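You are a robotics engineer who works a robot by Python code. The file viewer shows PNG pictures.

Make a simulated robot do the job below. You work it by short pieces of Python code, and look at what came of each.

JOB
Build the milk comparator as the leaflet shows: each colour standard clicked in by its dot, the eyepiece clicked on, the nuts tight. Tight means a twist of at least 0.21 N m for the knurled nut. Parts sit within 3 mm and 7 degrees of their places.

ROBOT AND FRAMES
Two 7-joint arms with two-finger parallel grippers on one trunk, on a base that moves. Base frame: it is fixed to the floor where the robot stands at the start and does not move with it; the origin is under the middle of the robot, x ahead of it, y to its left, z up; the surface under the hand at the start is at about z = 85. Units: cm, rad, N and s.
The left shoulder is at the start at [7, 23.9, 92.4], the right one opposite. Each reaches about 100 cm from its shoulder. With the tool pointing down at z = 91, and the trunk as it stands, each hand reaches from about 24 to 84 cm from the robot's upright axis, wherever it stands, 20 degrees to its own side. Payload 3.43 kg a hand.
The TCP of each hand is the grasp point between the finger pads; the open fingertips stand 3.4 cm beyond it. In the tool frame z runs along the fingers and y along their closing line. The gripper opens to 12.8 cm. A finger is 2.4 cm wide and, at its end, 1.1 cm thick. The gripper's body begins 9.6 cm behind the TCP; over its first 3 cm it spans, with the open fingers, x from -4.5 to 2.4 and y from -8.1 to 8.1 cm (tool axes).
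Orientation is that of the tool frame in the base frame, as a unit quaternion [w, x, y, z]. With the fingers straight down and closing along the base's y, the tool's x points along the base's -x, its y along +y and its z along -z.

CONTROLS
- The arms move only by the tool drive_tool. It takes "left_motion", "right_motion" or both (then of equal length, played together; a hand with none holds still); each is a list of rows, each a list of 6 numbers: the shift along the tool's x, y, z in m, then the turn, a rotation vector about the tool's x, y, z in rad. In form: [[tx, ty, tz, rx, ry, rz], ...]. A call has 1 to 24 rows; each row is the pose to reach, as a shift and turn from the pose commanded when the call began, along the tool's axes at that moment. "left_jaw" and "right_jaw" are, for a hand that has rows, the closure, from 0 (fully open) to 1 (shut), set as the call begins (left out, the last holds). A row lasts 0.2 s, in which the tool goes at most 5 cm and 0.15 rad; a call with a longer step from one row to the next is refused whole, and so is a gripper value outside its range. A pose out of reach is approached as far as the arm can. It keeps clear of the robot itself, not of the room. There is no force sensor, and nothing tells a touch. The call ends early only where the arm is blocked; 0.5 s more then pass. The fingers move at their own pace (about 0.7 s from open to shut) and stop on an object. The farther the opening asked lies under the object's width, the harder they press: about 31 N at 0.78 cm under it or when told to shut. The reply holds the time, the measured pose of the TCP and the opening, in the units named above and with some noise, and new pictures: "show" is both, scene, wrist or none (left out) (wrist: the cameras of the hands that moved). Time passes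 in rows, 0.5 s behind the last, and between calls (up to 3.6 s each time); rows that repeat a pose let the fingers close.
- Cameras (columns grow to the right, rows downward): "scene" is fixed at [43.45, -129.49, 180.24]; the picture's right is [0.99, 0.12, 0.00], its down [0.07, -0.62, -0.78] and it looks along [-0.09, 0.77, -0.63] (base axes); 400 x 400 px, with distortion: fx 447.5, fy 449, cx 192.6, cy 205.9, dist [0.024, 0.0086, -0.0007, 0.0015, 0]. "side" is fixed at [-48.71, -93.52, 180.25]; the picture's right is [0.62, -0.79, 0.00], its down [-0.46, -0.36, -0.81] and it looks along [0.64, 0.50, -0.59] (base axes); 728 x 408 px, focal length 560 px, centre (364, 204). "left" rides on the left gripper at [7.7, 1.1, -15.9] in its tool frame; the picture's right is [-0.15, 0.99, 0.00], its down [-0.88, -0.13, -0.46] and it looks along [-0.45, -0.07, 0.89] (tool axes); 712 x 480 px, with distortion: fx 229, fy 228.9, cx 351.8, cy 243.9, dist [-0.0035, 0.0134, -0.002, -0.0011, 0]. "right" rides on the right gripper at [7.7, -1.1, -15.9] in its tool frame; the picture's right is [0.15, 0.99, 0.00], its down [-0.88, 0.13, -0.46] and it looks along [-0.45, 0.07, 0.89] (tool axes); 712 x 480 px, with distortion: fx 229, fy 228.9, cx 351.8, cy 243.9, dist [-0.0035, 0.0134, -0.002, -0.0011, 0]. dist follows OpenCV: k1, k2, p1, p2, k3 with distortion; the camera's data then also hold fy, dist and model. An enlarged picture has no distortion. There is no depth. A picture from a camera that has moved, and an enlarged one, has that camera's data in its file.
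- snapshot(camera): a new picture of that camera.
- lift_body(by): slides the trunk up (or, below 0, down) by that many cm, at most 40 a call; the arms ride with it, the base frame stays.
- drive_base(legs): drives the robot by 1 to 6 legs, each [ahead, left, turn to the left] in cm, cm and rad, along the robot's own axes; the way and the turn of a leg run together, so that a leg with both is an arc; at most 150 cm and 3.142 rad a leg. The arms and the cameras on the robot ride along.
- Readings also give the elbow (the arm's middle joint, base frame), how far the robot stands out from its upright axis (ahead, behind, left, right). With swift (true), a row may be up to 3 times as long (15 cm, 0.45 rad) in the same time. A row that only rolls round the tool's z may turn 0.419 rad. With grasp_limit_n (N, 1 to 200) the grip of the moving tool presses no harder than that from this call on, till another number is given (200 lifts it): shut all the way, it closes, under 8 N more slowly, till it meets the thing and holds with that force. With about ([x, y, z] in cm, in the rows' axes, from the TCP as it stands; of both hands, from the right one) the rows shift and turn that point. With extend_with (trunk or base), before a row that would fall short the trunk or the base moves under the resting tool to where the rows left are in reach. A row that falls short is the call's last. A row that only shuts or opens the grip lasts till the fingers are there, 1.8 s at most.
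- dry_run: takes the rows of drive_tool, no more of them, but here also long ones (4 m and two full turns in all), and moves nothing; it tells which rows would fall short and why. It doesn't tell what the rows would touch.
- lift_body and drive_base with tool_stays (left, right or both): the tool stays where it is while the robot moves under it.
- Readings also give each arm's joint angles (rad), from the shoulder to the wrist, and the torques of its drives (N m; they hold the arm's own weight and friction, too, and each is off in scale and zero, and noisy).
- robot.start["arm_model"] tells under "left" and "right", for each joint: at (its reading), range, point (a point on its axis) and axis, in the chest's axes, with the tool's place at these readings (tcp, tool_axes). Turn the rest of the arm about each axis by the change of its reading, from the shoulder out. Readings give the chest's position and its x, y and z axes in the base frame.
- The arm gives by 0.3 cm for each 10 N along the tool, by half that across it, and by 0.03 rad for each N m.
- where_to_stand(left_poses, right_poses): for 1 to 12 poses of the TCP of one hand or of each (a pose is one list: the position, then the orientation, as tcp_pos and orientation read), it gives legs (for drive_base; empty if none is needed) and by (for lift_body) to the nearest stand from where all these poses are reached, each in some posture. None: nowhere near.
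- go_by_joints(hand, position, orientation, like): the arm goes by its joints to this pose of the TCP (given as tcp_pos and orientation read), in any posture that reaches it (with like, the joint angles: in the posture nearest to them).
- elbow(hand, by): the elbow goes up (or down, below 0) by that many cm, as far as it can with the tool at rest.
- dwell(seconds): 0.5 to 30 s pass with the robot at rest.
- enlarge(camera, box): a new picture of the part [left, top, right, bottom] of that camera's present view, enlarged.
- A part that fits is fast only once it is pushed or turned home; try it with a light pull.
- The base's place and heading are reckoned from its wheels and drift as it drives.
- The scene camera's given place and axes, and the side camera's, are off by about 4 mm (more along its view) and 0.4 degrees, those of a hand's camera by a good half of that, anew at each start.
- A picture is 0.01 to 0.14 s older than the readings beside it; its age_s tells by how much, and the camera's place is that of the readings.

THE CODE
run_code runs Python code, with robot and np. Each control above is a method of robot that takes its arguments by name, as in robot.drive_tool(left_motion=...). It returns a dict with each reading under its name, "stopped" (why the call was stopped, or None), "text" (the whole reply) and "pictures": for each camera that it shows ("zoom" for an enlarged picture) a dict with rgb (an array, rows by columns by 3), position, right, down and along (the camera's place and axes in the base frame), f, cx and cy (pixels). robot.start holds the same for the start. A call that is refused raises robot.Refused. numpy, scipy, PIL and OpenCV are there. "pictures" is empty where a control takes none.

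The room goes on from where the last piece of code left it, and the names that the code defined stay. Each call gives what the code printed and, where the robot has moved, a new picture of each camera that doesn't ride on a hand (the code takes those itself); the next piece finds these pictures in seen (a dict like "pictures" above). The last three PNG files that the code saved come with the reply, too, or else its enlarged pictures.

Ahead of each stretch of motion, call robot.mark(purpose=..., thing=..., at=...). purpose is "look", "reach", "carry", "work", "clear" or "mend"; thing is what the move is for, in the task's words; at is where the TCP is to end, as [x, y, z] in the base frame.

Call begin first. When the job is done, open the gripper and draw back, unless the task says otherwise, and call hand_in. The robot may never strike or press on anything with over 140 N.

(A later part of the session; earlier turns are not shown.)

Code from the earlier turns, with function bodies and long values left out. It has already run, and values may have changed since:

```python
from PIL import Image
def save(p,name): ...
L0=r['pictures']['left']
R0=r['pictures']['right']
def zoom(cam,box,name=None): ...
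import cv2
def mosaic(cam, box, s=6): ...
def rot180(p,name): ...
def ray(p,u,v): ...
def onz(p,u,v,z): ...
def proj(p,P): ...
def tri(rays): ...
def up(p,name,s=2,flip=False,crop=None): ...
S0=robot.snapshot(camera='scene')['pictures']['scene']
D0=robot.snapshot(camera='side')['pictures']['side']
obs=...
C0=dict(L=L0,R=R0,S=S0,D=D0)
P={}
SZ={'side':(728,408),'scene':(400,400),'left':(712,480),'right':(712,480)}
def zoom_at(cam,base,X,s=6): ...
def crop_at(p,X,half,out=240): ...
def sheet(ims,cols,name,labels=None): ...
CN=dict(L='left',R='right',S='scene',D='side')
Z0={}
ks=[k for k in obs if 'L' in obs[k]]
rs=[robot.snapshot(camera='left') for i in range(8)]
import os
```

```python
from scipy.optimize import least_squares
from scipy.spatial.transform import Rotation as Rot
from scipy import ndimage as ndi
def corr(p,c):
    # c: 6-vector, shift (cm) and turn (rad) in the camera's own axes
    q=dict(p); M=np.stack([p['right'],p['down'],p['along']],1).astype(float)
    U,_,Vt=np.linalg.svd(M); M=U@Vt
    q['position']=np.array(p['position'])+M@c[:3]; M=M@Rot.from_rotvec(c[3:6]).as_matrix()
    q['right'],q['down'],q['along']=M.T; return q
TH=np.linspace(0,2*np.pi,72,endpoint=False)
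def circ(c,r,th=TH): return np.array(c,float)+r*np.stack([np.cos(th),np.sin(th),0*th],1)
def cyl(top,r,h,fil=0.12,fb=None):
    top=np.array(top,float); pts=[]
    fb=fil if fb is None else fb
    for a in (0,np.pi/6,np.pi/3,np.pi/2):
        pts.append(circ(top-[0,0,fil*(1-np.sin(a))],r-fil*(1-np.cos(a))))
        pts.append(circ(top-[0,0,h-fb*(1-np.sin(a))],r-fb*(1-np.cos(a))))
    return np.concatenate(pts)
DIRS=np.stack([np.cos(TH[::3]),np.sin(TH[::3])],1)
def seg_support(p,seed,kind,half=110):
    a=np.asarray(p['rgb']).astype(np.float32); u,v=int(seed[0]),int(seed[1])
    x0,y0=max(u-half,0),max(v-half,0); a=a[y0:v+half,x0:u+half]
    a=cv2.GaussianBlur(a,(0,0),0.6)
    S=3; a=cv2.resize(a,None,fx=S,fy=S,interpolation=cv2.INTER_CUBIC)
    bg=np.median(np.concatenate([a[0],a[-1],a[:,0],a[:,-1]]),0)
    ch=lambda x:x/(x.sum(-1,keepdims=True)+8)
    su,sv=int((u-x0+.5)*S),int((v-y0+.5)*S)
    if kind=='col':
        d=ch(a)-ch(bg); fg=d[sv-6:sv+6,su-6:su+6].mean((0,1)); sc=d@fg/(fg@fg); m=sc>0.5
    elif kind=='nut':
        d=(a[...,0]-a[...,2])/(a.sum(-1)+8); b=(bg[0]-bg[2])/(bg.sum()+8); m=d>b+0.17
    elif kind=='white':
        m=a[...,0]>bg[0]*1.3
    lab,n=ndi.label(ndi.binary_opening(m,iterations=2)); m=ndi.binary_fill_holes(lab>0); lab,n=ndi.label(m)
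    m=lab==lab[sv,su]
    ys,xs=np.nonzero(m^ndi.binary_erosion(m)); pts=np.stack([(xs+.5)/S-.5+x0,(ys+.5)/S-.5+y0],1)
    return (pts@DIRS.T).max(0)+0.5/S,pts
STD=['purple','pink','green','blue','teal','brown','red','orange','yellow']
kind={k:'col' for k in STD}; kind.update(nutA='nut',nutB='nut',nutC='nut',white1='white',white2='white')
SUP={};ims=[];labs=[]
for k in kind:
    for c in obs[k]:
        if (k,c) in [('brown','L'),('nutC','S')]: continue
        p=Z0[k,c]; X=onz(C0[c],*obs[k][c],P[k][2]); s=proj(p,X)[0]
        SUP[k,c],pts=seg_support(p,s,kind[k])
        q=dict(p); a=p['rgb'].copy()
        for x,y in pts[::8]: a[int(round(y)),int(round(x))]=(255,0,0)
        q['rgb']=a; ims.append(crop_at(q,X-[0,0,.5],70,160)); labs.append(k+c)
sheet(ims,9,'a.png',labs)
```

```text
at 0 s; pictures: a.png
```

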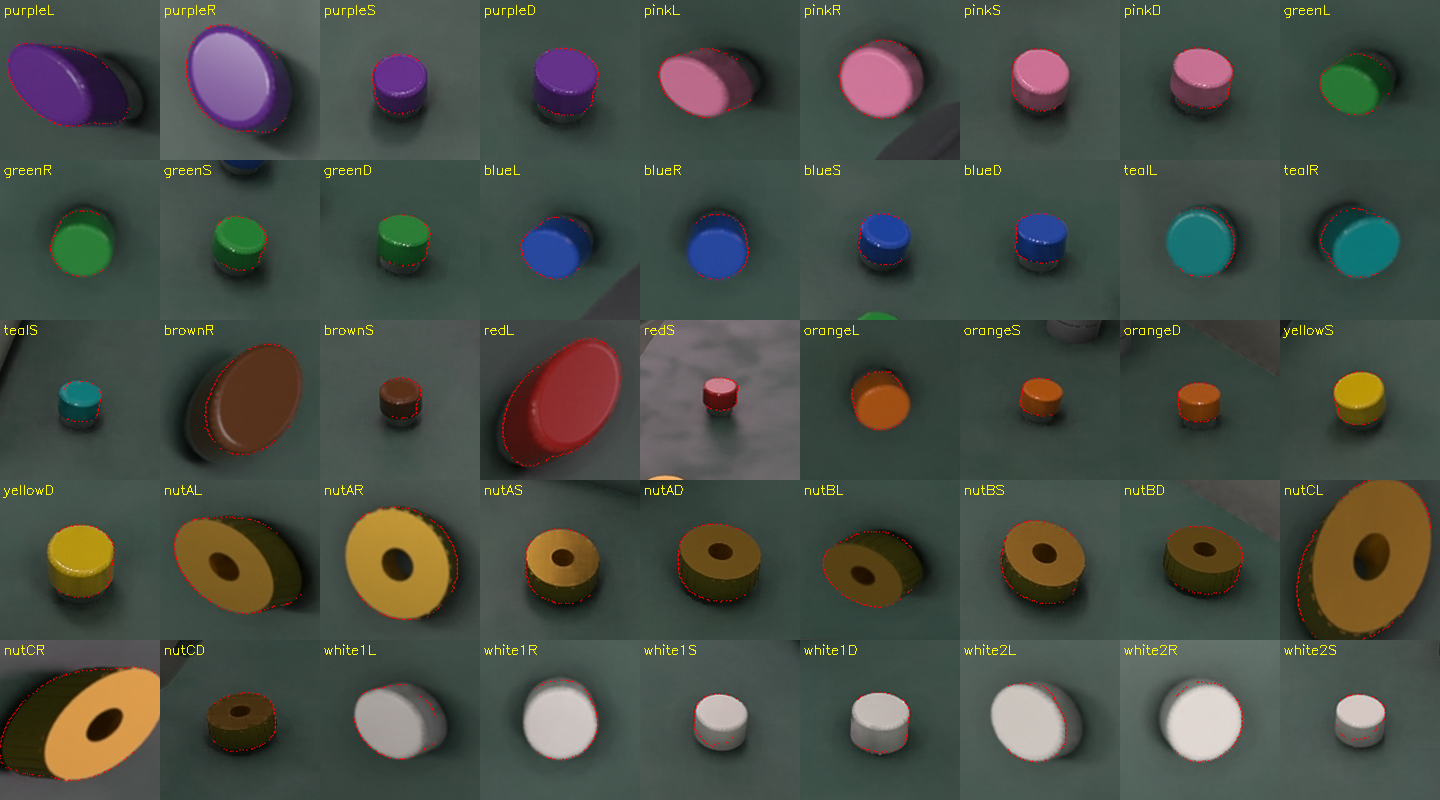

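```python
names=STD+['nutA','nutB','nutC']
use=[kc for kc in SUP if kc[0] in names and kc not in [('brown','R'),('brown','S')]]+[('brown','R'),('brown','S')]
def unpack(x):
    cc={c:x[6*i:6*i+6] for i,c in enumerate('LRSD')}
    g=x[24:31]; xy={k:x[31+2*i:33+2*i] for i,k in enumerate(names)}
    return cc,g,xy
def resid(x):
    cc,g,xy=unpack(x); out=[]
    for k,c in use:
        p=corr(Z0[k,c],cc[c])
        M=cyl([*xy[k],g[0]],g[1],g[2],g[6]) if k in STD else cyl([*xy[k],g[3]],g[4],g[5],0.03)
        w=0.3 if k=='brown' else 1
        out.append(w*((proj(p,M)@DIRS.T).max(0)-SUP[k,c])/1.0)
    for c in 'LR': out.append(cc[c]/np.array([.15,.15,.2,.003,.003,.003]))
    for c in 'SD': out.append(cc[c]/np.array([.3,.3,.6,.005,.005,.005]))
    return np.concatenate(out)
x0=np.concatenate([np.zeros(24),[86,1.1,1.1,85.6,1.5,1.1,.12]]+[P[k][:2] for k in names])
sol=least_squares(resid,x0,loss='soft_l1',x_scale='jac')
cc,g,xy=unpack(sol.x)
np.set_printoptions(precision=3,suppress=True,linewidth=160)
for c in cc: print(c,cc[c][:3],np.degrees(cc[c][3:]))
print(g); 
for k in xy: print(k,xy[k])
r=resid(sol.x); print([(k+c,round(float(np.sqrt((r[24*i:24*i+24]**2).mean())),2)) for i,(k,c) in enumerate(use)])
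cov=np.linalg.inv(sol.jac.T@sol.jac); print(np.sqrt(np.diag(cov)))
```

```text
L [ 0.02   0.115 -0.12 ] [ 0.019 -0.136  0.011]
R [-0.016 -0.165  0.115] [0.073 0.143 0.103]
S [ 0.081 -0.219  0.047] [ 0.419 -0.275  0.056]
D [0.048 0.12  0.081] [ 0.163 -0.085 -0.012]
[86.838  1.043  1.189 86.447  1.405  1.111  0.157]
purple [ 33.817 -55.091]
pink [ 52.689 -54.077]
green [ 65.765 -39.638]
blue [ 66.449 -33.846]
teal [52.407 -8.044]
brown [ 25.207 -13.872]
red [33.895 34.131]
orange [81.422 13.372]
yellow [ 15.122 -43.462]
nutA [ 44.126 -51.042]
nutB [ 67.37  -58.112]
nutC [31.648 22.691]
[('purpleL', 0.86), ('purpleR', 1.07), ('purpleS', 0.72), ('purpleD', 0.44), ('pinkL', 0.97), ('pinkR', 1.36), ('pinkS', 0.76), ('pinkD', 0.84), ('greenL', 0.46), ('greenR', 0.46), ('greenS', 0.66), ('greenD', 0.31), ('blueL', 0.34), ('blueR', 0.43), ('blueS', 0.5), ('blueD', 0.27), ('tealL', 1.06), ('tealR', 1.21), ('tealS', 0.78), ('redL', 0.53), ('redS', 0.45), ('orangeL', 0.54), ('orangeS', 0.27), ('orangeD', 0.21), ('yellowS', 0.48), ('yellowD', 0.45), ('nutAL', 0.91), ('nutAR', 1.08), ('nutAS', 0.48), ('nutAD', 0.54), ('nutBL', 0.56), ('nutBS', 0.52), ('nutBD', 0.49), ('nutCL', 0.79), ('nutCR', 0.8), ('nutCD', 0.58), ('brownR', 1.9), ('brownS', 0.48)]
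[0.13  0.154 0.159 0.001 0.001 0.001 0.109 0.145 0.155 0.001 0.001 0.001 0.191 0.169 0.342 0.    0.001 0.001 0.185 0.172 0.363 0.    0.001 0.001 0.212 0.007
 0.062 0.21  0.007 0.019 0.054 0.141 0.136 0.148 0.138 0.165 0.123 0.167 0.119 0.161 0.118 0.159 0.121 0.191 0.202 0.215 0.169 0.154 0.12  0.142 0.13  0.167
 0.152 0.18  0.173]
at 0 s; pictures: none, as the robot has not moved
```

```python
CC={c:cc[c].copy() for c in cc}
B0={c:corr(C0[c],CC[c]) for c in C0}
G=dict(hub=[39.4,8.1,90],postL=[46.9,14.3,93],postR=[41.2,-9.3,93],holeL=[44.9,6.3,89],holeR=[43.1,-1.7,89],disc=[66,-0.8,86])
def grid(a,step=40):
    a=a.copy()
    for x in range(0,a.shape[1],step):
        a[:6,x]=255; cv2.putText(a,str(x),(x+1,16),cv2.FONT_HERSHEY_PLAIN,0.7,(255,255,0),1)
    for y in range(0,a.shape[0],step):
        a[y,:6]=255; cv2.putText(a,str(y),(7,y+4),cv2.FONT_HERSHEY_PLAIN,0.7,(255,255,0),1)
    return a
for k in G:
    for c in 'LRSD': Z0[k,c]=zoom_at(CN[c],B0[c],G[k])
for nm,k in zip('abc',['hub','postL','postR']):
    ims=[]
    for c in 'LRSD':
        p=corr(Z0[k,c],CC[c]); d=np.linalg.norm(p['position']-G[k]); 
        ims.append(np.clip(crop_at(p,G[k],6.0*p['f']/((np.array(G[k])-p['position'])@p['along']),480)*1.2,0,255).astype('uint8'))
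    sheet(ims,2,nm+'.png',[k+c for c in 'LRSD'])
```

```text
at 0 s; pictures: a.png, b.png, c.png
```

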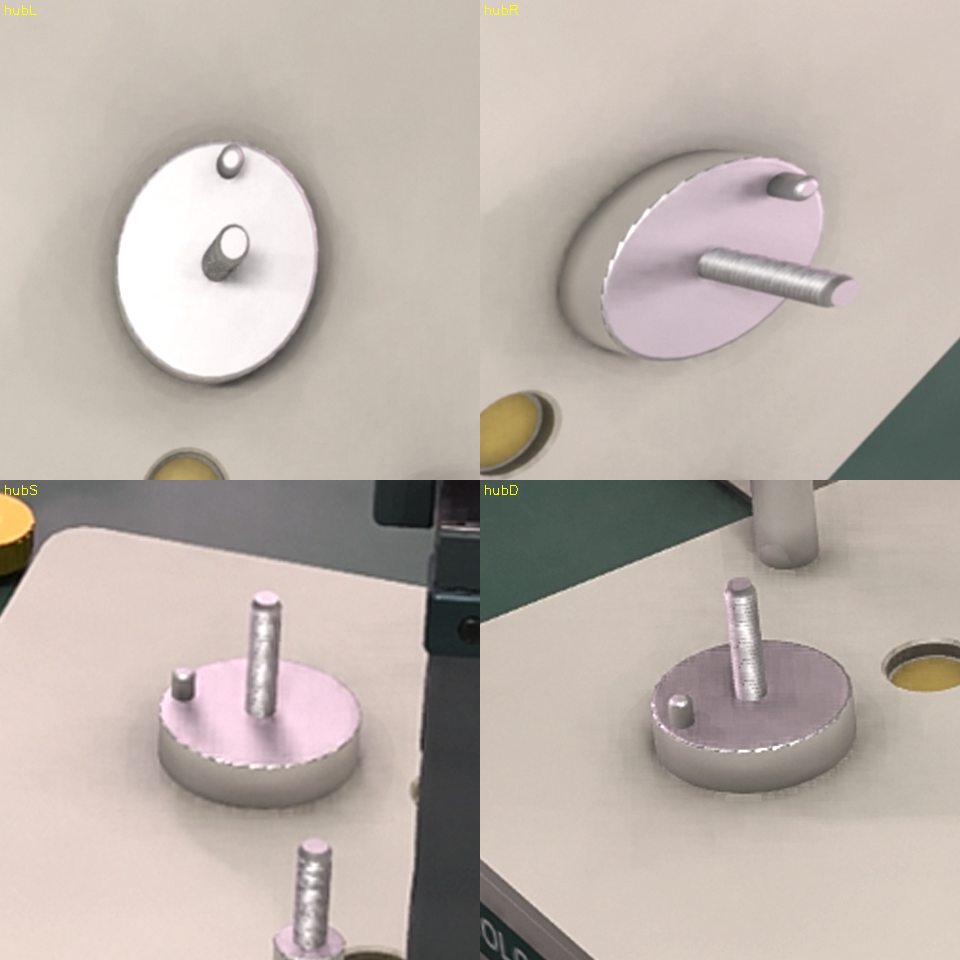

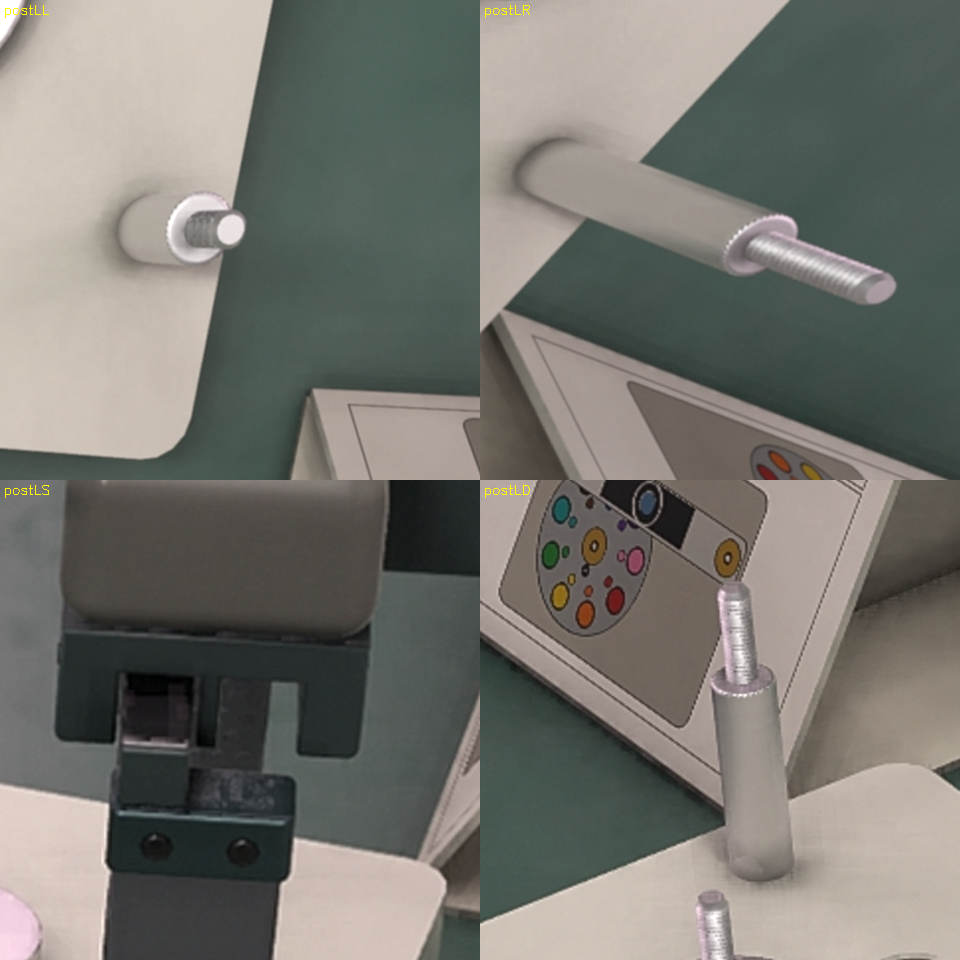

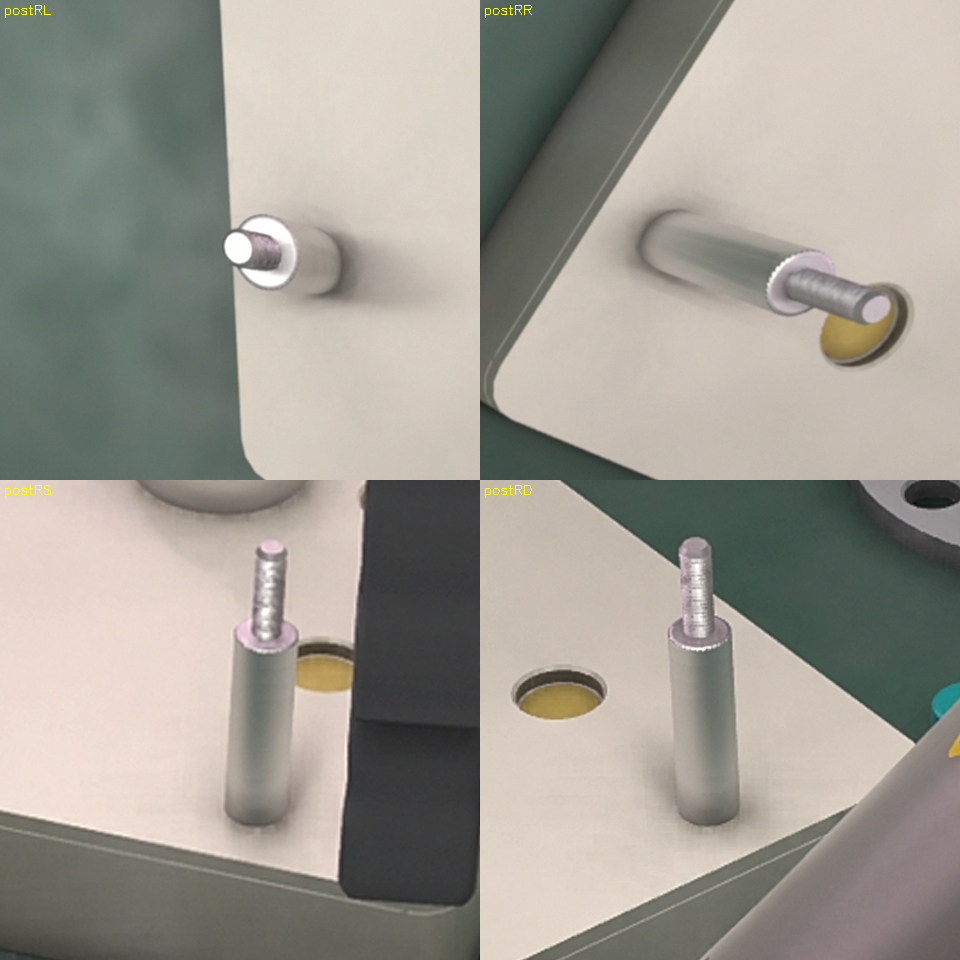

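```python
def uncrop(k,c,x,y,halfcm=6.0,out=480):
    p=corr(Z0[k,c],CC[c]); half=halfcm*p['f']/((np.array(G[k])-p['position'])@p['along']); s=out/(2*half)
    u,v=proj(p,G[k])[0]; i='LRSD'.index(c); x-=out*(i%2); y-=out*(i//2)
    return p,(x-out/2)/s+u,(y-out/2)/s+v
def T(k,**o):
    X,e=tri([ray(*uncrop(k,c,*uv)) for c,uv in o.items()]); return X,e
F={}
for nm,k,o in [('spindle_top','hub',dict(L=(234,242),R=(845,291),S=(266,598),D=(739,583))),
 ('hub_top','hub',dict(L=(218,261),R=(713,259),S=(261,711),D=(752,694))),
 ('pin_top','hub',dict(L=(232,158),R=(809,186),S=(183,673),D=(679,699))),
 ('postL_top','postL',dict(L=(230,229),R=(880,288),D=(733,587))),
 ('postL_sh','postL',dict(L=(198,228),R=(761,244),D=(744,679))),
 ('postR_top','postR',dict(L=(238,248),R=(876,308),S=(271,547),D=(695,544))),
 ('postR_sh','postR',dict(L=(266,252),R=(801,282),S=(266,635),D=(699,632))),
 ('holeR','postR',dict(R=(866,324),D=(559,692)))]:
    X,e=T(k,**o); F[nm]=X; print(nm,X,e)
def overlay(p,curves,X,halfcm,out=480,gain=1.2):
    half=halfcm*p['f']/((np.array(X)-p['position'])@p['along']); s=out/(2*half)
    a=np.clip(crop_at(p,X,half,out)*gain,0,255).astype('uint8'); c0=proj(p,X)[0]
    for cv in curves:
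        for x,y in (proj(p,cv)-c0)*s+out/2:
            if 0<=x<out-1 and 0<=y<out-1: a[int(round(y)),int(round(x))]=(255,0,0)
    return a
for k in ['holeL','holeR']:
    sheet([overlay(corr(Z0[k,c],CC[c]),[],G[k],3) for c in 'LRSD'],2,{'holeL':'a','holeR':'b'}[k]+'.png')
sheet([overlay(corr(Z0['disc',c],CC[c]),[],G['disc'],9) for c in 'LRSD'],2,'c.png')
```

```text
spindle_top [39.876  7.385 94.092] [0.018, 0.033, 0.024, 0.029]
hub_top [39.872  7.39  90.797] [0.043, 0.06, 0.061, 0.041]
pin_top [37.911  7.827 91.506] [0.01, 0.051, 0.044, 0.031]
postL_top [46.393 12.759 97.603] [0.024, 0.046, 0.026]
postL_sh [46.39  12.72  95.031] [0.014, 0.02, 0.024]
postR_top [41.689 -8.296 97.594] [0.014, 0.021, 0.007, 0.02]
postR_sh [41.685 -8.282 94.953] [0.001, 0.024, 0.026, 0.018]
holeR [43.077 -1.856 89.583] [0.011, 0.011]
at 0 s; pictures: a.png, b.png, c.png
```

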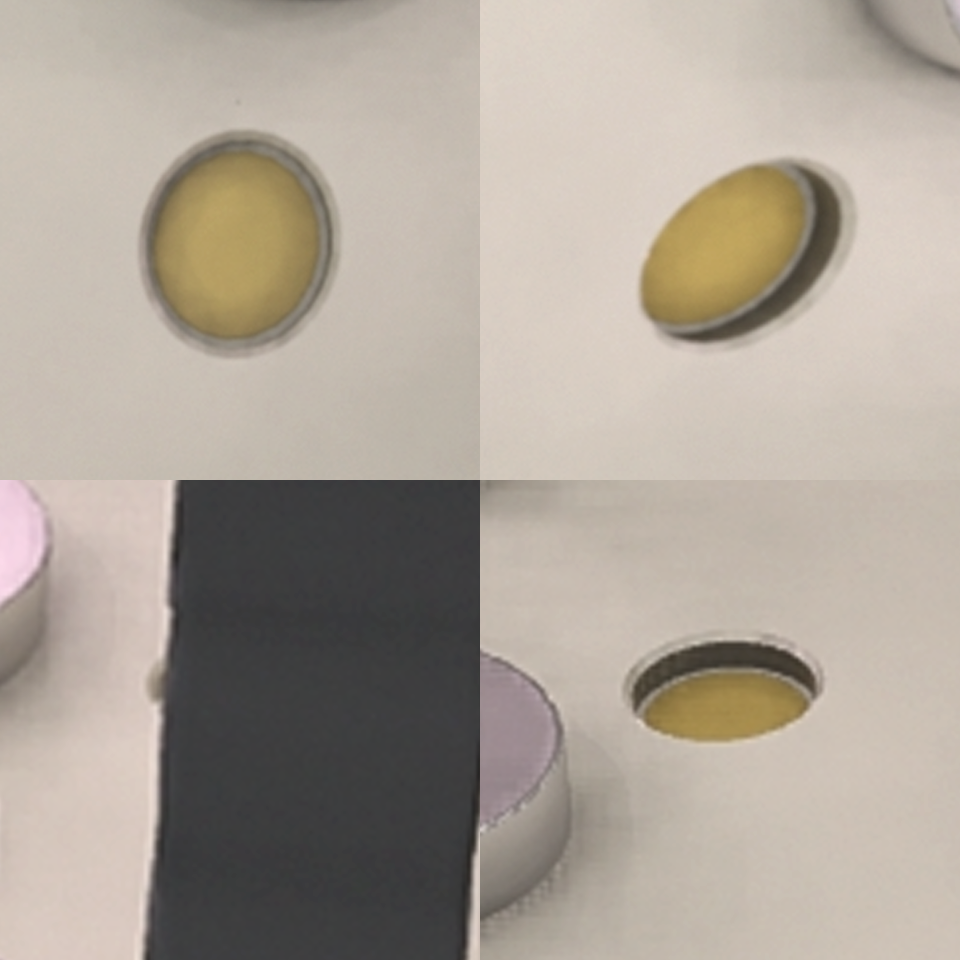

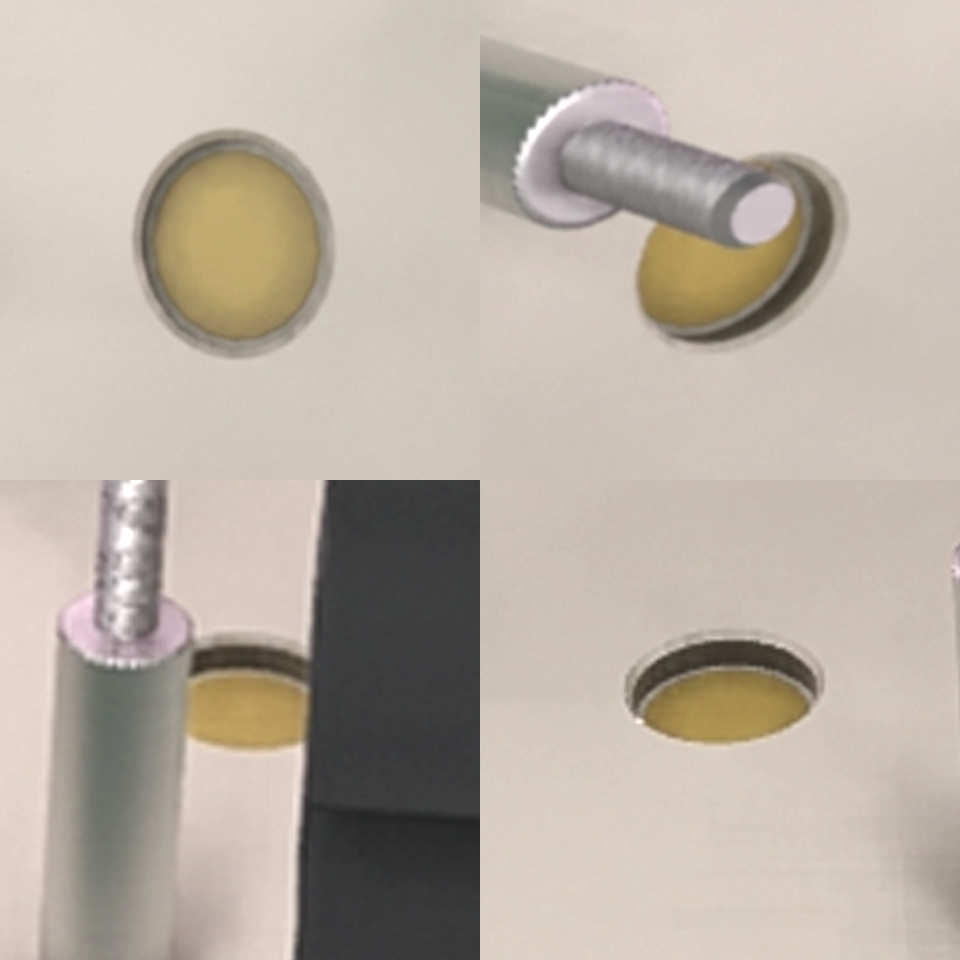

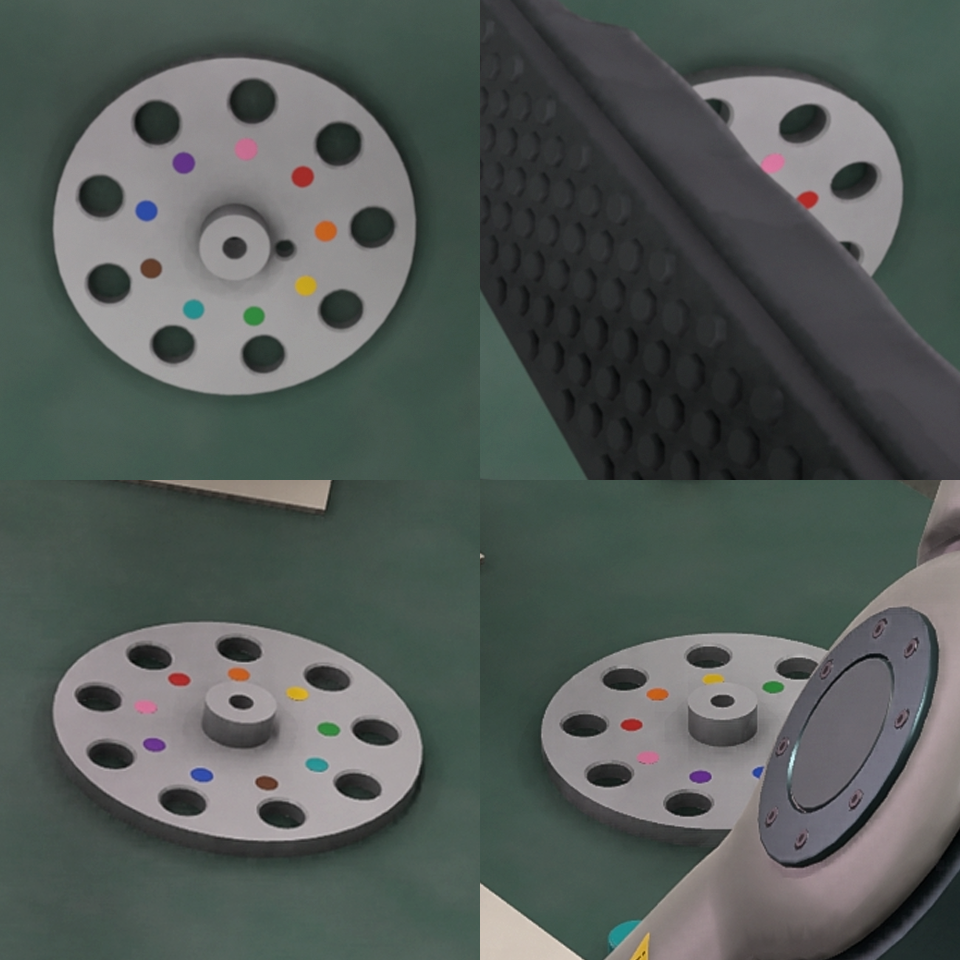

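```python
def T(k,h=6.0,**o):
    X,e=tri([ray(*uncrop(k,c,*uv,halfcm=h)) for c,uv in o.items()]); return X,e
def OZ(k,c,uv,z,h=6.0): return onz(*uncrop(k,c,*uv,halfcm=h),z)
for nm,k,h,o in [('holeL','holeL',3,dict(L=(240,243),R=(749,253),D=(723,686))),('holeR','holeR',3,dict(L=(234,244),R=(743,252),D=(724,687))),
  ('holeLb','holeL',3,dict(L=(237,244),R=(723,247),D=(727,720))),
  ('disc_hub','disc',9,dict(L=(234.5,247.5),S=(240,702),D=(722,701))),
  ('d_pink','disc',9,dict(L=(245.5,149.5),R=(772,162),S=(145.5,707),D=(647.5,758))),
  ('d_red','disc',9,dict(L=(302.5,176.5),S=(179,680),D=(631.5,725))),
  ('d_orange','disc',9,dict(L=(326,231),S=(238,674),D=(657.5,694.5))),
  ('d_green','disc',9,dict(L=(254,316),S=(328.5,729.5),D=(773,687.5))),
  ('d_purple','disc',9,dict(L=(184,163),S=(154,745),D=(700.5,776.5))),
  ]:
    X,e=T(k,h,**o); F[nm]=X; print(nm,X,e)
z=89.6
print('hole r',np.linalg.norm(OZ('holeL','L',(139,243),z,3)-OZ('holeL','L',(341,243),z,3))/2,np.linalg.norm(OZ('holeL','L',(147,243),z,3)-OZ('holeL','L',(332,243),z,3))/2)
z=F['d_pink'][2]
for nm,uv in dict(idx=(285.5,248),pink=(253,101),red=(338,143.5),orange=(372.5,227),yellow=(341,309),green=(263.5,354),teal=(173,344),brown=(108.5,283),blue=(100.5,196),purple=(157,122),eL=(53,230),eR=(416,230),hl=(350,227),hr=(395,227),il=(276,248),ir=(295,248)).items():
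    X=OZ('disc','L',uv,z,9); d=X-F['disc_hub']; print(nm,X,np.hypot(*d[:2]).round(2),np.degrees(np.arctan2(d[1],d[0])).round(1))
print('hub r',[np.linalg.norm(OZ('disc','L',uv,F['disc_hub'][2],9)-F['disc_hub']) for uv in [(199.5,247),(270,247),(223,247),(246,247)]])
G.update(bridge=[43.5,-44,86],prism=[25.4,-30,87],sleeve=[51,-18.8,86.5],tube=[54,-27,87.5],eye=[84.5,22.3,87.5])
for k in ['bridge','prism']:
    for c in 'LRSD': Z0[k,c]=zoom_at(CN[c],B0[c],G[k],s=3 if k=='bridge' else 4.5)
sheet([overlay(corr(Z0['bridge',c],CC[c]),[],G['bridge'],15,out=640) for c in 'LRSD'],2,'a.png')
sheet([overlay(corr(Z0['prism',c],CC[c]),[],G['prism'],8,gain=2) for c in 'LRSD'],2,'b.png')
for k in ['sleeve','tube','eye']:
    for c in 'LRSD': Z0[k,c]=zoom_at(CN[c],B0[c],G[k])
sheet([overlay(corr(Z0[k,c],CC[c]),[],G[k],4,out=360,gain=1.6) for k in ['sleeve','tube','eye'] for c in 'LRSD'],4,'c.png')
```

```text
holeL [44.927  6.238 89.52 ] [0.009, 0.013, 0.013]
holeR [43.144 -1.753 89.503] [0.006, 0.012, 0.011]
holeLb [44.949  6.259 89.048] [0.012, 0.06, 0.054]
disc_hub [65.856 -1.007 86.988] [0.01, 0.014, 0.012]
d_pink [62.563 -0.111 85.79 ] [0.02, 0.019, 0.009, 0.008]
d_red [63.93   1.811 85.778] [0.01, 0.009, 0.015]
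d_orange [66.189  2.419 85.79 ] [0.016, 0.017, 0.025]
d_green [69.306 -0.717 85.773] [0.006, 0.007, 0.011]
d_purple [62.775 -2.436 85.784] [0.012, 0.012, 0.019]
hole r 1.2471258098217626 1.1421705261707416
idx [66.657  0.845 85.79 ] 2.02 66.6
pink [60.81   0.398 85.79 ] 5.24 164.4
red [62.844  3.252 85.79 ] 5.22 125.3
orange [66.284  4.177 85.79 ] 5.2 85.3
yellow [69.487  2.645 85.79 ] 5.15 45.2
green [70.981 -0.563 85.79 ] 5.14 4.9
teal [70.038 -3.997 85.79 ] 5.14 -35.6
brown [67.114 -6.024 85.79 ] 5.17 -75.9
blue [63.593 -5.691 85.79 ] 5.2 -115.8
purple [61.084 -3.15  85.79 ] 5.23 -155.8
eL [64.67 -7.7  85.79] 6.8 -100.0
eR [66.641  5.779 85.79 ] 6.83 83.4
hl [66.162  3.343 85.79 ] 4.36 86.0
hr [66.406  5.011 85.79 ] 6.04 84.8
il [66.605  0.49  85.79 ] 1.67 63.4
ir [66.709  1.2   85.79 ] 2.37 68.9
hub r [np.float64(1.2814620263753913), np.float64(1.3181858061588068), np.float64(0.41511855902797695), np.float64(0.4335681643375456)]
at 0 s; pictures: a.png, b.png, c.png
```

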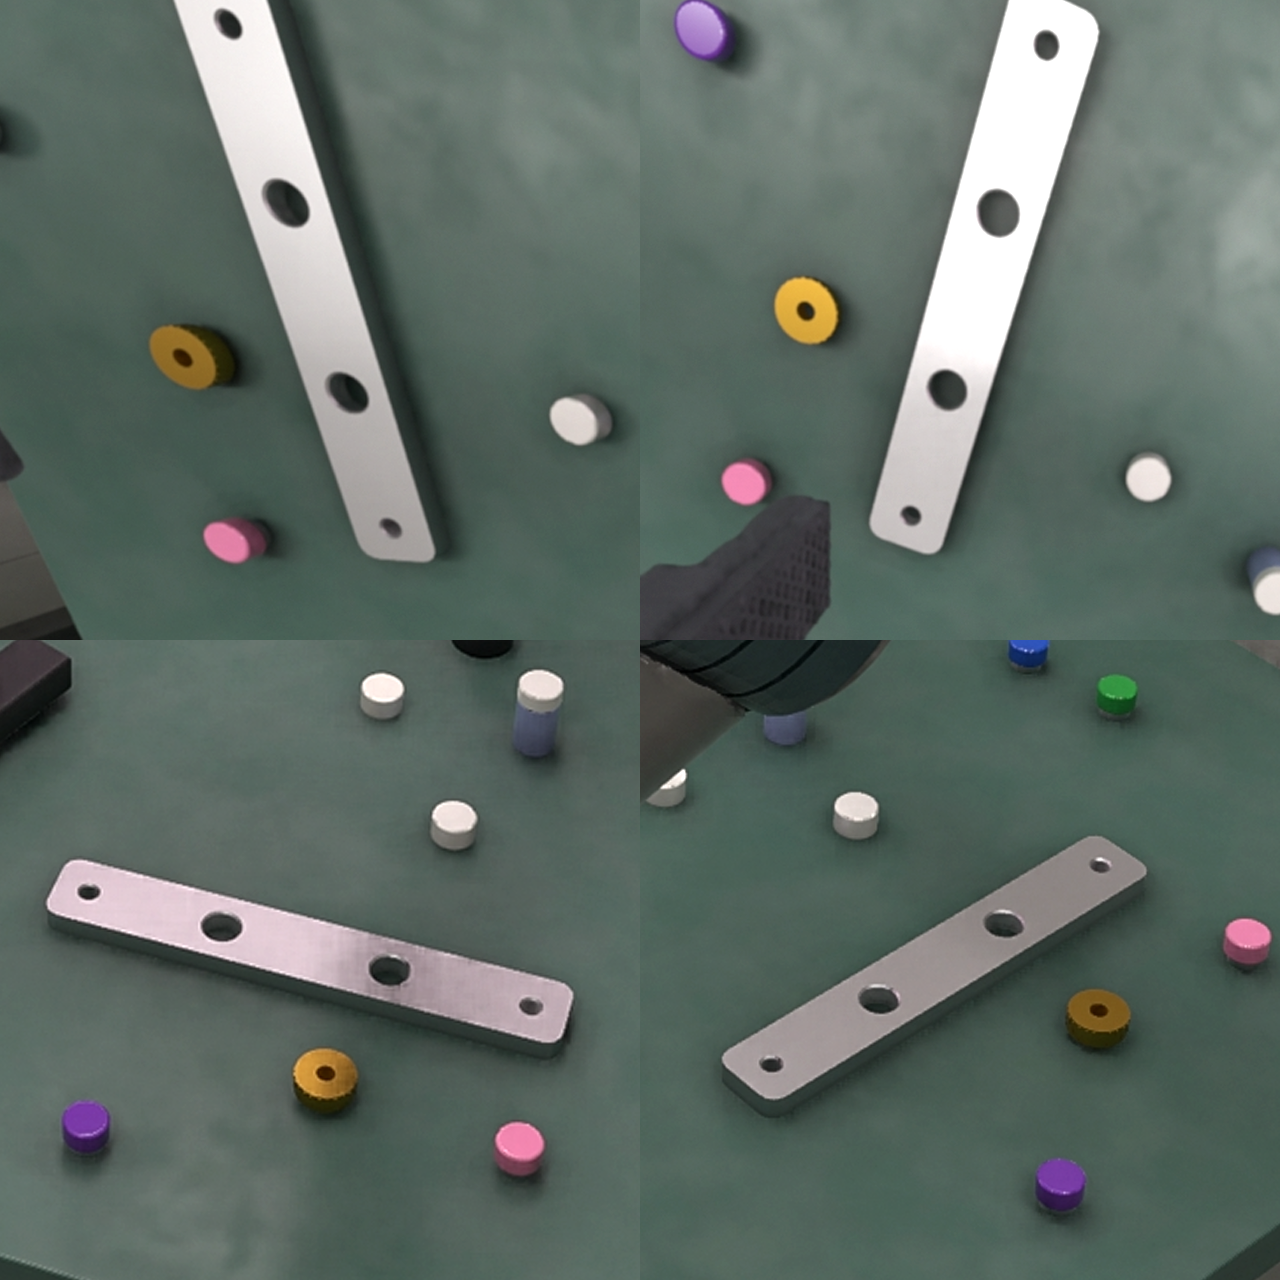

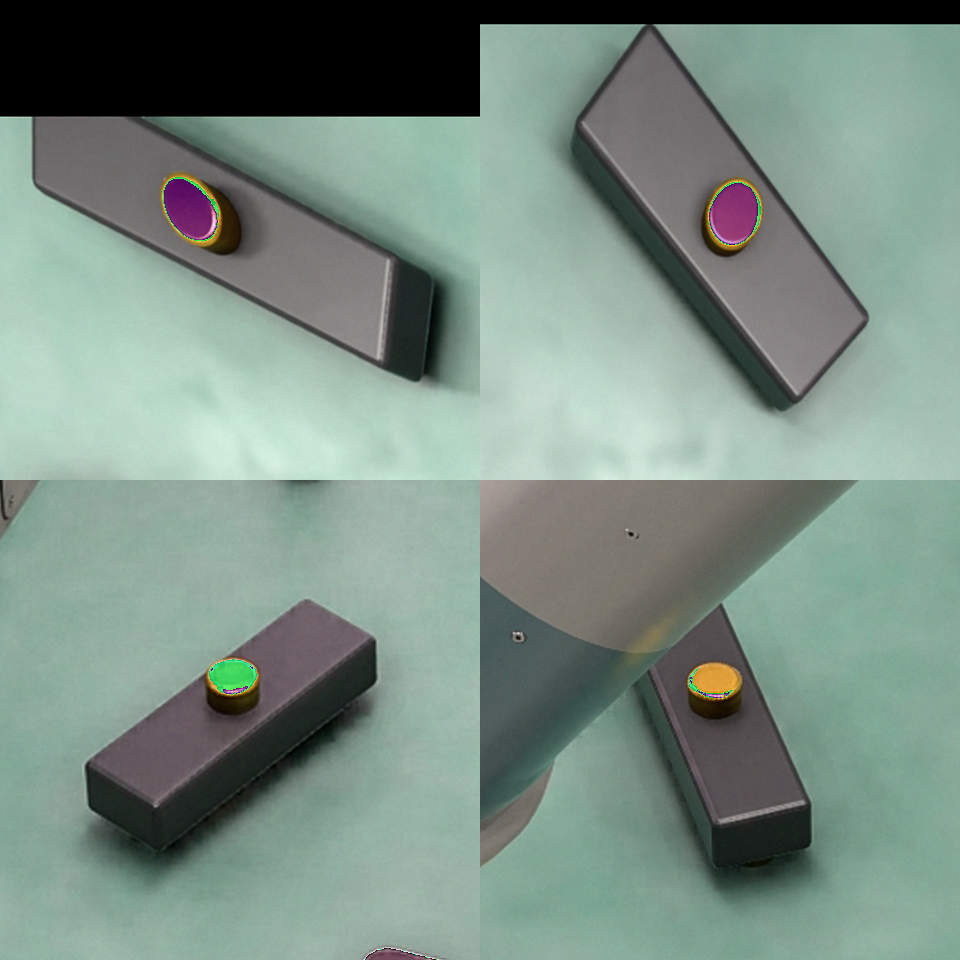

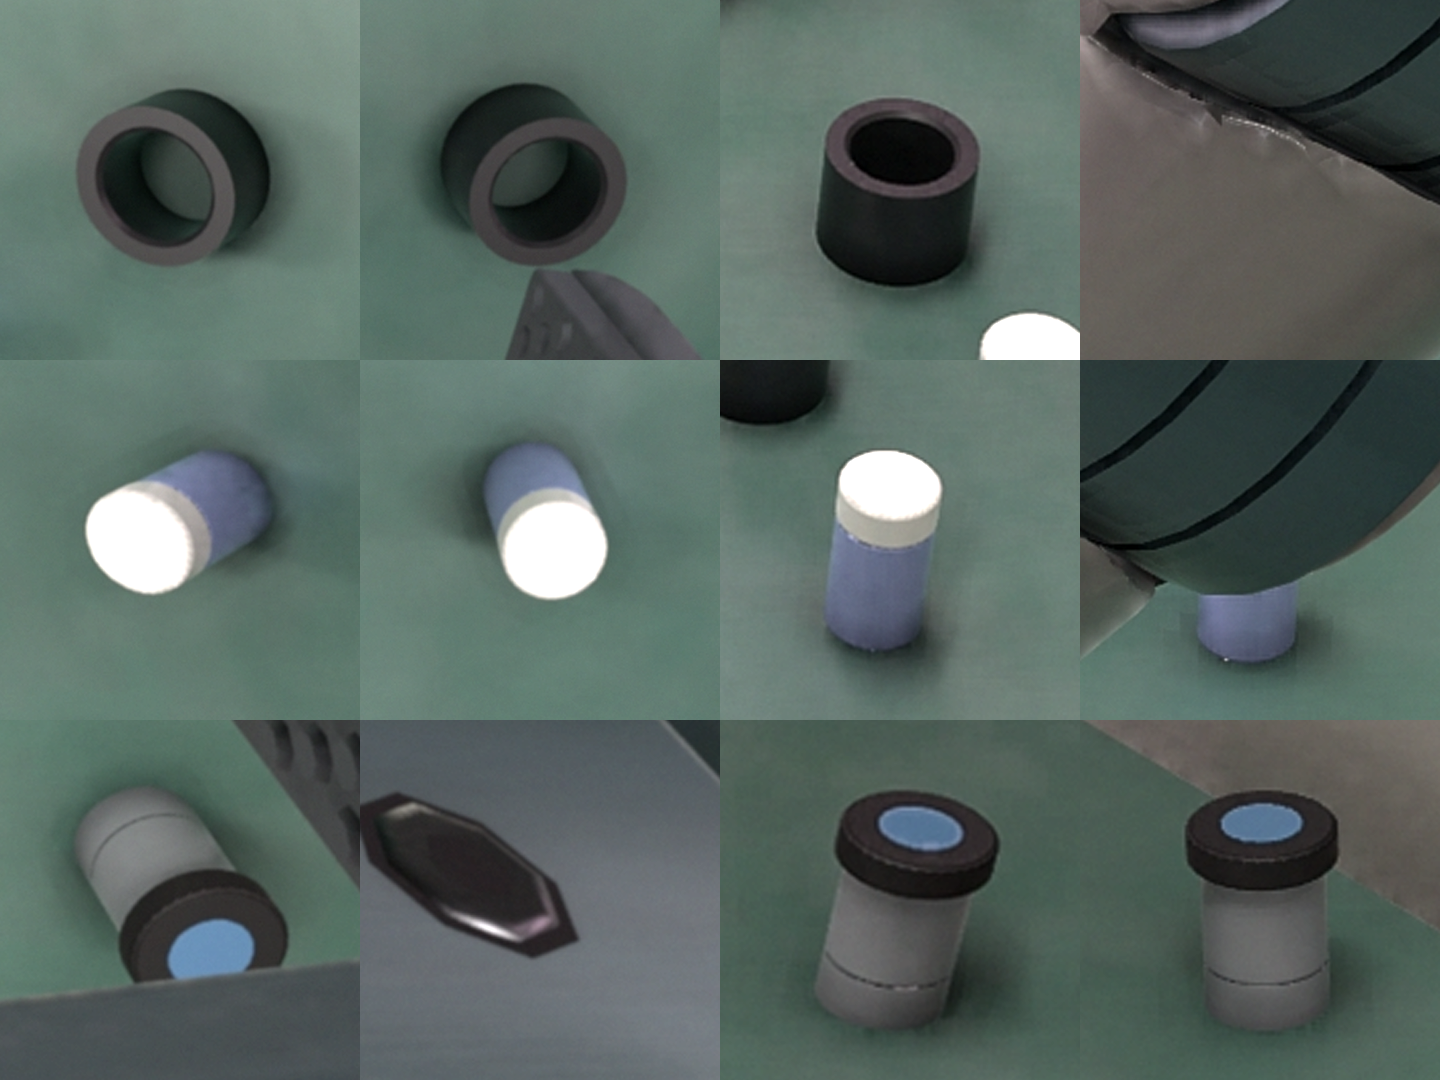

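```python
def overlay(p,curves,X,halfcm,out=480,gain=1.2):
    half=halfcm*p['f']/((np.array(X)-p['position'])@p['along']); s=out/(2*half)
    a=np.clip(crop_at(p,X,half,out).astype(float)*gain,0,255).astype('uint8'); c0=proj(p,X)[0]
    for cv in curves:
        for x,y in (proj(p,cv)-c0)*s+out/2:
            if 0<=x<out-1 and 0<=y<out-1: a[int(round(y)),int(round(x))]=(255,0,0)
    return a
def unc(p,X,halfcm,out,x,y):
    half=halfcm*p['f']/((np.array(X)-p['position'])@p['along']); s=out/(2*half); u,v=proj(p,X)[0]
    return p,(x%out-out/2)/s+u,(y%out-out/2)/s+v
def T2(k,h,out,**o): return tri([ray(*unc(corr(Z0[k,c],CC[c]),G[k],h,out,*uv)) for c,uv in o.items()])
def OZ2(k,h,out,c,uv,z): return onz(*unc(corr(Z0[k,c],CC[c]),G[k],h,out,*uv),z)
for nm,k,h,out,o in [('b1','bridge',15,640,dict(L=(228,24),R=(1046,45),S=(89,891),D=(771,1064))),
 ('b2','bridge',15,640,dict(L=(286,202),R=(998,212),S=(222,926),D=(879,998))),
 ('b3','bridge',15,640,dict(L=(347,392),R=(947,389),S=(390,969),D=(1003,923))),
 ('b4','bridge',15,640,dict(L=(390,528),R=(911,515),S=(531,1006),D=(1100,864))),
 ('boss','prism',8,480,dict(L=(191,208),R=(735,213),S=(233,676),D=(714,680))),
 ('pr1','prism',8,480,dict(L=(34,184),R=(577,123),S=(157,806),D=(811,801))),
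 ('pr2','prism',8,480,dict(R=(649,25),S=(87,765),D=(713,824))),
 ('pr3','prism',8,480,dict(L=(384,364),R=(797,402),S=(376,640))),
 ('pr4','prism',8,480,dict(L=(394,256),R=(868,318),S=(307,600))),
 ('pr1b','prism',8,480,dict(S=(158,851),D=(811,848))),
 ('sleeve','sleeve',4,360,dict(L=(156,186),R=(548,191),S=(902,148))),
 ('tube','tube',4,360,dict(L=(140,540),R=(555,550),S=(890,485))),
 ('eye','eye',4,360,dict(L=(211,954),S=(921,829),D=(1261,823))),
 ]:
    X,e=T2(k,h,out,**o); F[nm]=X; print(nm,X,e)
print('sleeve r',[np.linalg.norm(OZ2('sleeve',4,360,'S',uv,F['sleeve'][2])-F['sleeve']).round(2) for uv in [(825,145),(979,151),(843,145),(962,151),(850,150)]])
print('tube r',[np.linalg.norm(OZ2('tube',4,360,'S',uv,F['tube'][2])-F['tube']).round(2) for uv in [(838,483),(942,489)]], 'body', np.linalg.norm(OZ2('tube',4,360,'D',(1198,630),85)-OZ2('tube',4,360,'D',(1296,630),85))/2)
print('eye r',[np.linalg.norm(OZ2('eye',4,360,'D',uv,F['eye'][2])-F['eye']).round(2) for uv in [(1186,827),(1337,827)]],'body',np.linalg.norm(OZ2('eye',4,360,'D',(1204,1000),85)-OZ2('eye',4,360,'D',(1329,1000),85))/2)
print('boss r',np.linalg.norm(OZ2('prism',8,480,'D',(688,682),88.5)-OZ2('prism',8,480,'D',(741,682),88.5))/2)
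print('bridge',[OZ2('bridge',15,640,'R',uv,F['b1'][2]) for uv in [(950,200),(1042,230),(978,212),(1019,212),(1034,45),(1058,45)]])
for nm,o in dict(lf_tl=dict(D=(243,41),S=(322.5,62)),lf_tr=dict(D=(313.5,79),S=(309,107)),lf_br=dict(L=(437,150),D=(282,170)),lf_bl=dict(L=(637,157),D=(215,124)),foot=dict(L=(420,233),D=(328,150.5),S=(312,171))).items():
    print(nm,tri([ray(B0[c],*uv) for c,uv in o.items()]))
print('base corners',[onz(B0['L'],*uv,89.5) for uv in [(281,18),(442,34),(418,160),(287,151)]])
print('table corners',[onz(B0['S'],*uv,85) for uv in [(92,307),(336,385),(365,123),(222,120)]],[onz(B0['D'],*uv,85) for uv in [(388,398),(577,260)]])
```

```text
b1 [ 32.222 -41.115  86.213] [0.004, 0.021, 0.02, 0.018]
b2 [ 38.739 -42.576  86.215] [0.04, 0.033, 0.038, 0.04]
b3 [ 46.724 -44.363  86.22 ] [0.02, 0.041, 0.045, 0.024]
b4 [ 53.258 -45.843  86.243] [0.003, 0.043, 0.034, 0.045]
boss [ 25.195 -29.961  88.924] [0.028, 0.028, 0.022, 0.013]
pr1 [ 23.53  -35.31   87.927] [0.055, 0.017, 0.013, 0.053]
pr2 [ 20.915 -33.523  87.811] [0.05, 0.037, 0.082]
pr3 [ 29.472 -26.373  87.8  ] [0.056, 0.013, 0.044]
pr4 [ 26.879 -24.675  87.843] [0.041, 0.011, 0.041]
pr1b [ 23.492 -35.376  85.922] [0.022, 0.022]
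sleeve [ 50.929 -18.95   87.543] [0.011, 0.017, 0.027]
tube [ 53.604 -26.97   89.073] [0.02, 0.004, 0.019]
eye [84.558 22.254 89.386] [0.002, 0.006, 0.006]
sleeve r [np.float64(1.67), np.float64(1.72), np.float64(1.27), np.float64(1.34), np.float64(1.13)]
tube r [np.float64(1.12), np.float64(1.16)] body 1.0989954357139222
eye r [np.float64(1.66), np.float64(1.7)] body 1.3993136511937323
boss r 0.8788058810630859
bridge [array([ 38.548, -44.728,  86.213]), array([ 39.138, -40.579,  86.213]), array([ 38.84 , -43.469,  86.213]), array([ 38.57 , -41.666,  86.213]), array([ 32.298, -41.628,  86.213]), array([ 32.15 , -40.644,  86.213])]
lf_tl (array([ 74.034,  55.447, 112.028]), [0.273, 0.273])
lf_tr (array([ 65.678,  15.195, 111.594]), [0.414, 0.414])
lf_br (array([51.896, 18.381, 85.611]), [0.295, 0.295])
lf_bl (array([60.026, 60.267, 84.847]), [0.251, 0.251])
foot (array([70.702, 15.068, 85.298]), [0.19, 0.253, 0.163])
base corners [array([28.349, -7.405, 89.5  ]), array([33.922, 17.637, 89.5  ]), array([52.502, 13.622, 89.5  ]), array([ 47.082, -11.878,  89.5  ])]
table corners [array([  7.231, -56.341,  85.   ]), array([ 68.773, -71.117,  85.   ]), array([97.085, 56.47 , 85.   ]), array([34.359, 52.515, 85.   ])] [array([  6.389, -56.257,  85.   ]), array([ 68.555, -70.211,  85.   ])]
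at 0 s; pictures: none, as the robot has not moved
```

```python
def Rz(a): return Rot.from_rotvec([0,0,a])
RDOWN=Rot.from_matrix(np.diag([-1.,1,-1]))
def Rt(psi): return Rz(np.radians(psi))*RDOWN
def quat(R): q=R.as_quat(); return [float(q[3]),float(q[0]),float(q[1]),float(q[2])]
def pose(p,psi): return [float(v) for v in p]+quat(Rt(psi))
Lp=[pose([84.56,22.25,90.5],90),pose([81.4,13.4,89.2],90),pose([33.9,34.1,89.2],90),pose([31.6,22.7,88.8],90),pose([39.9,7.4,96],90),pose([84.56,22.25,104],90)]
Rp=[pose([67.4,-58.1,88.8],-90),pose([15.1,-43.5,89.2],-180),pose([25.2,-13.9,89.2],-90),pose([46.4,12.7,100],-90),pose([25.2,-30,89.5],-120)]
r=robot.where_to_stand(left_poses=Lp,right_poses=Rp); print(r['text'])
z=zoom('scene',[30,70,230,270],'a.png'); z=zoom('scene',[50,240,210,400],'b.png'); z=zoom('side',[100,130,520,408],'c.png')
```

```text
legs: None
by: None
at 0 s; pictures: scene, side, a.png, b.png, c.png
```

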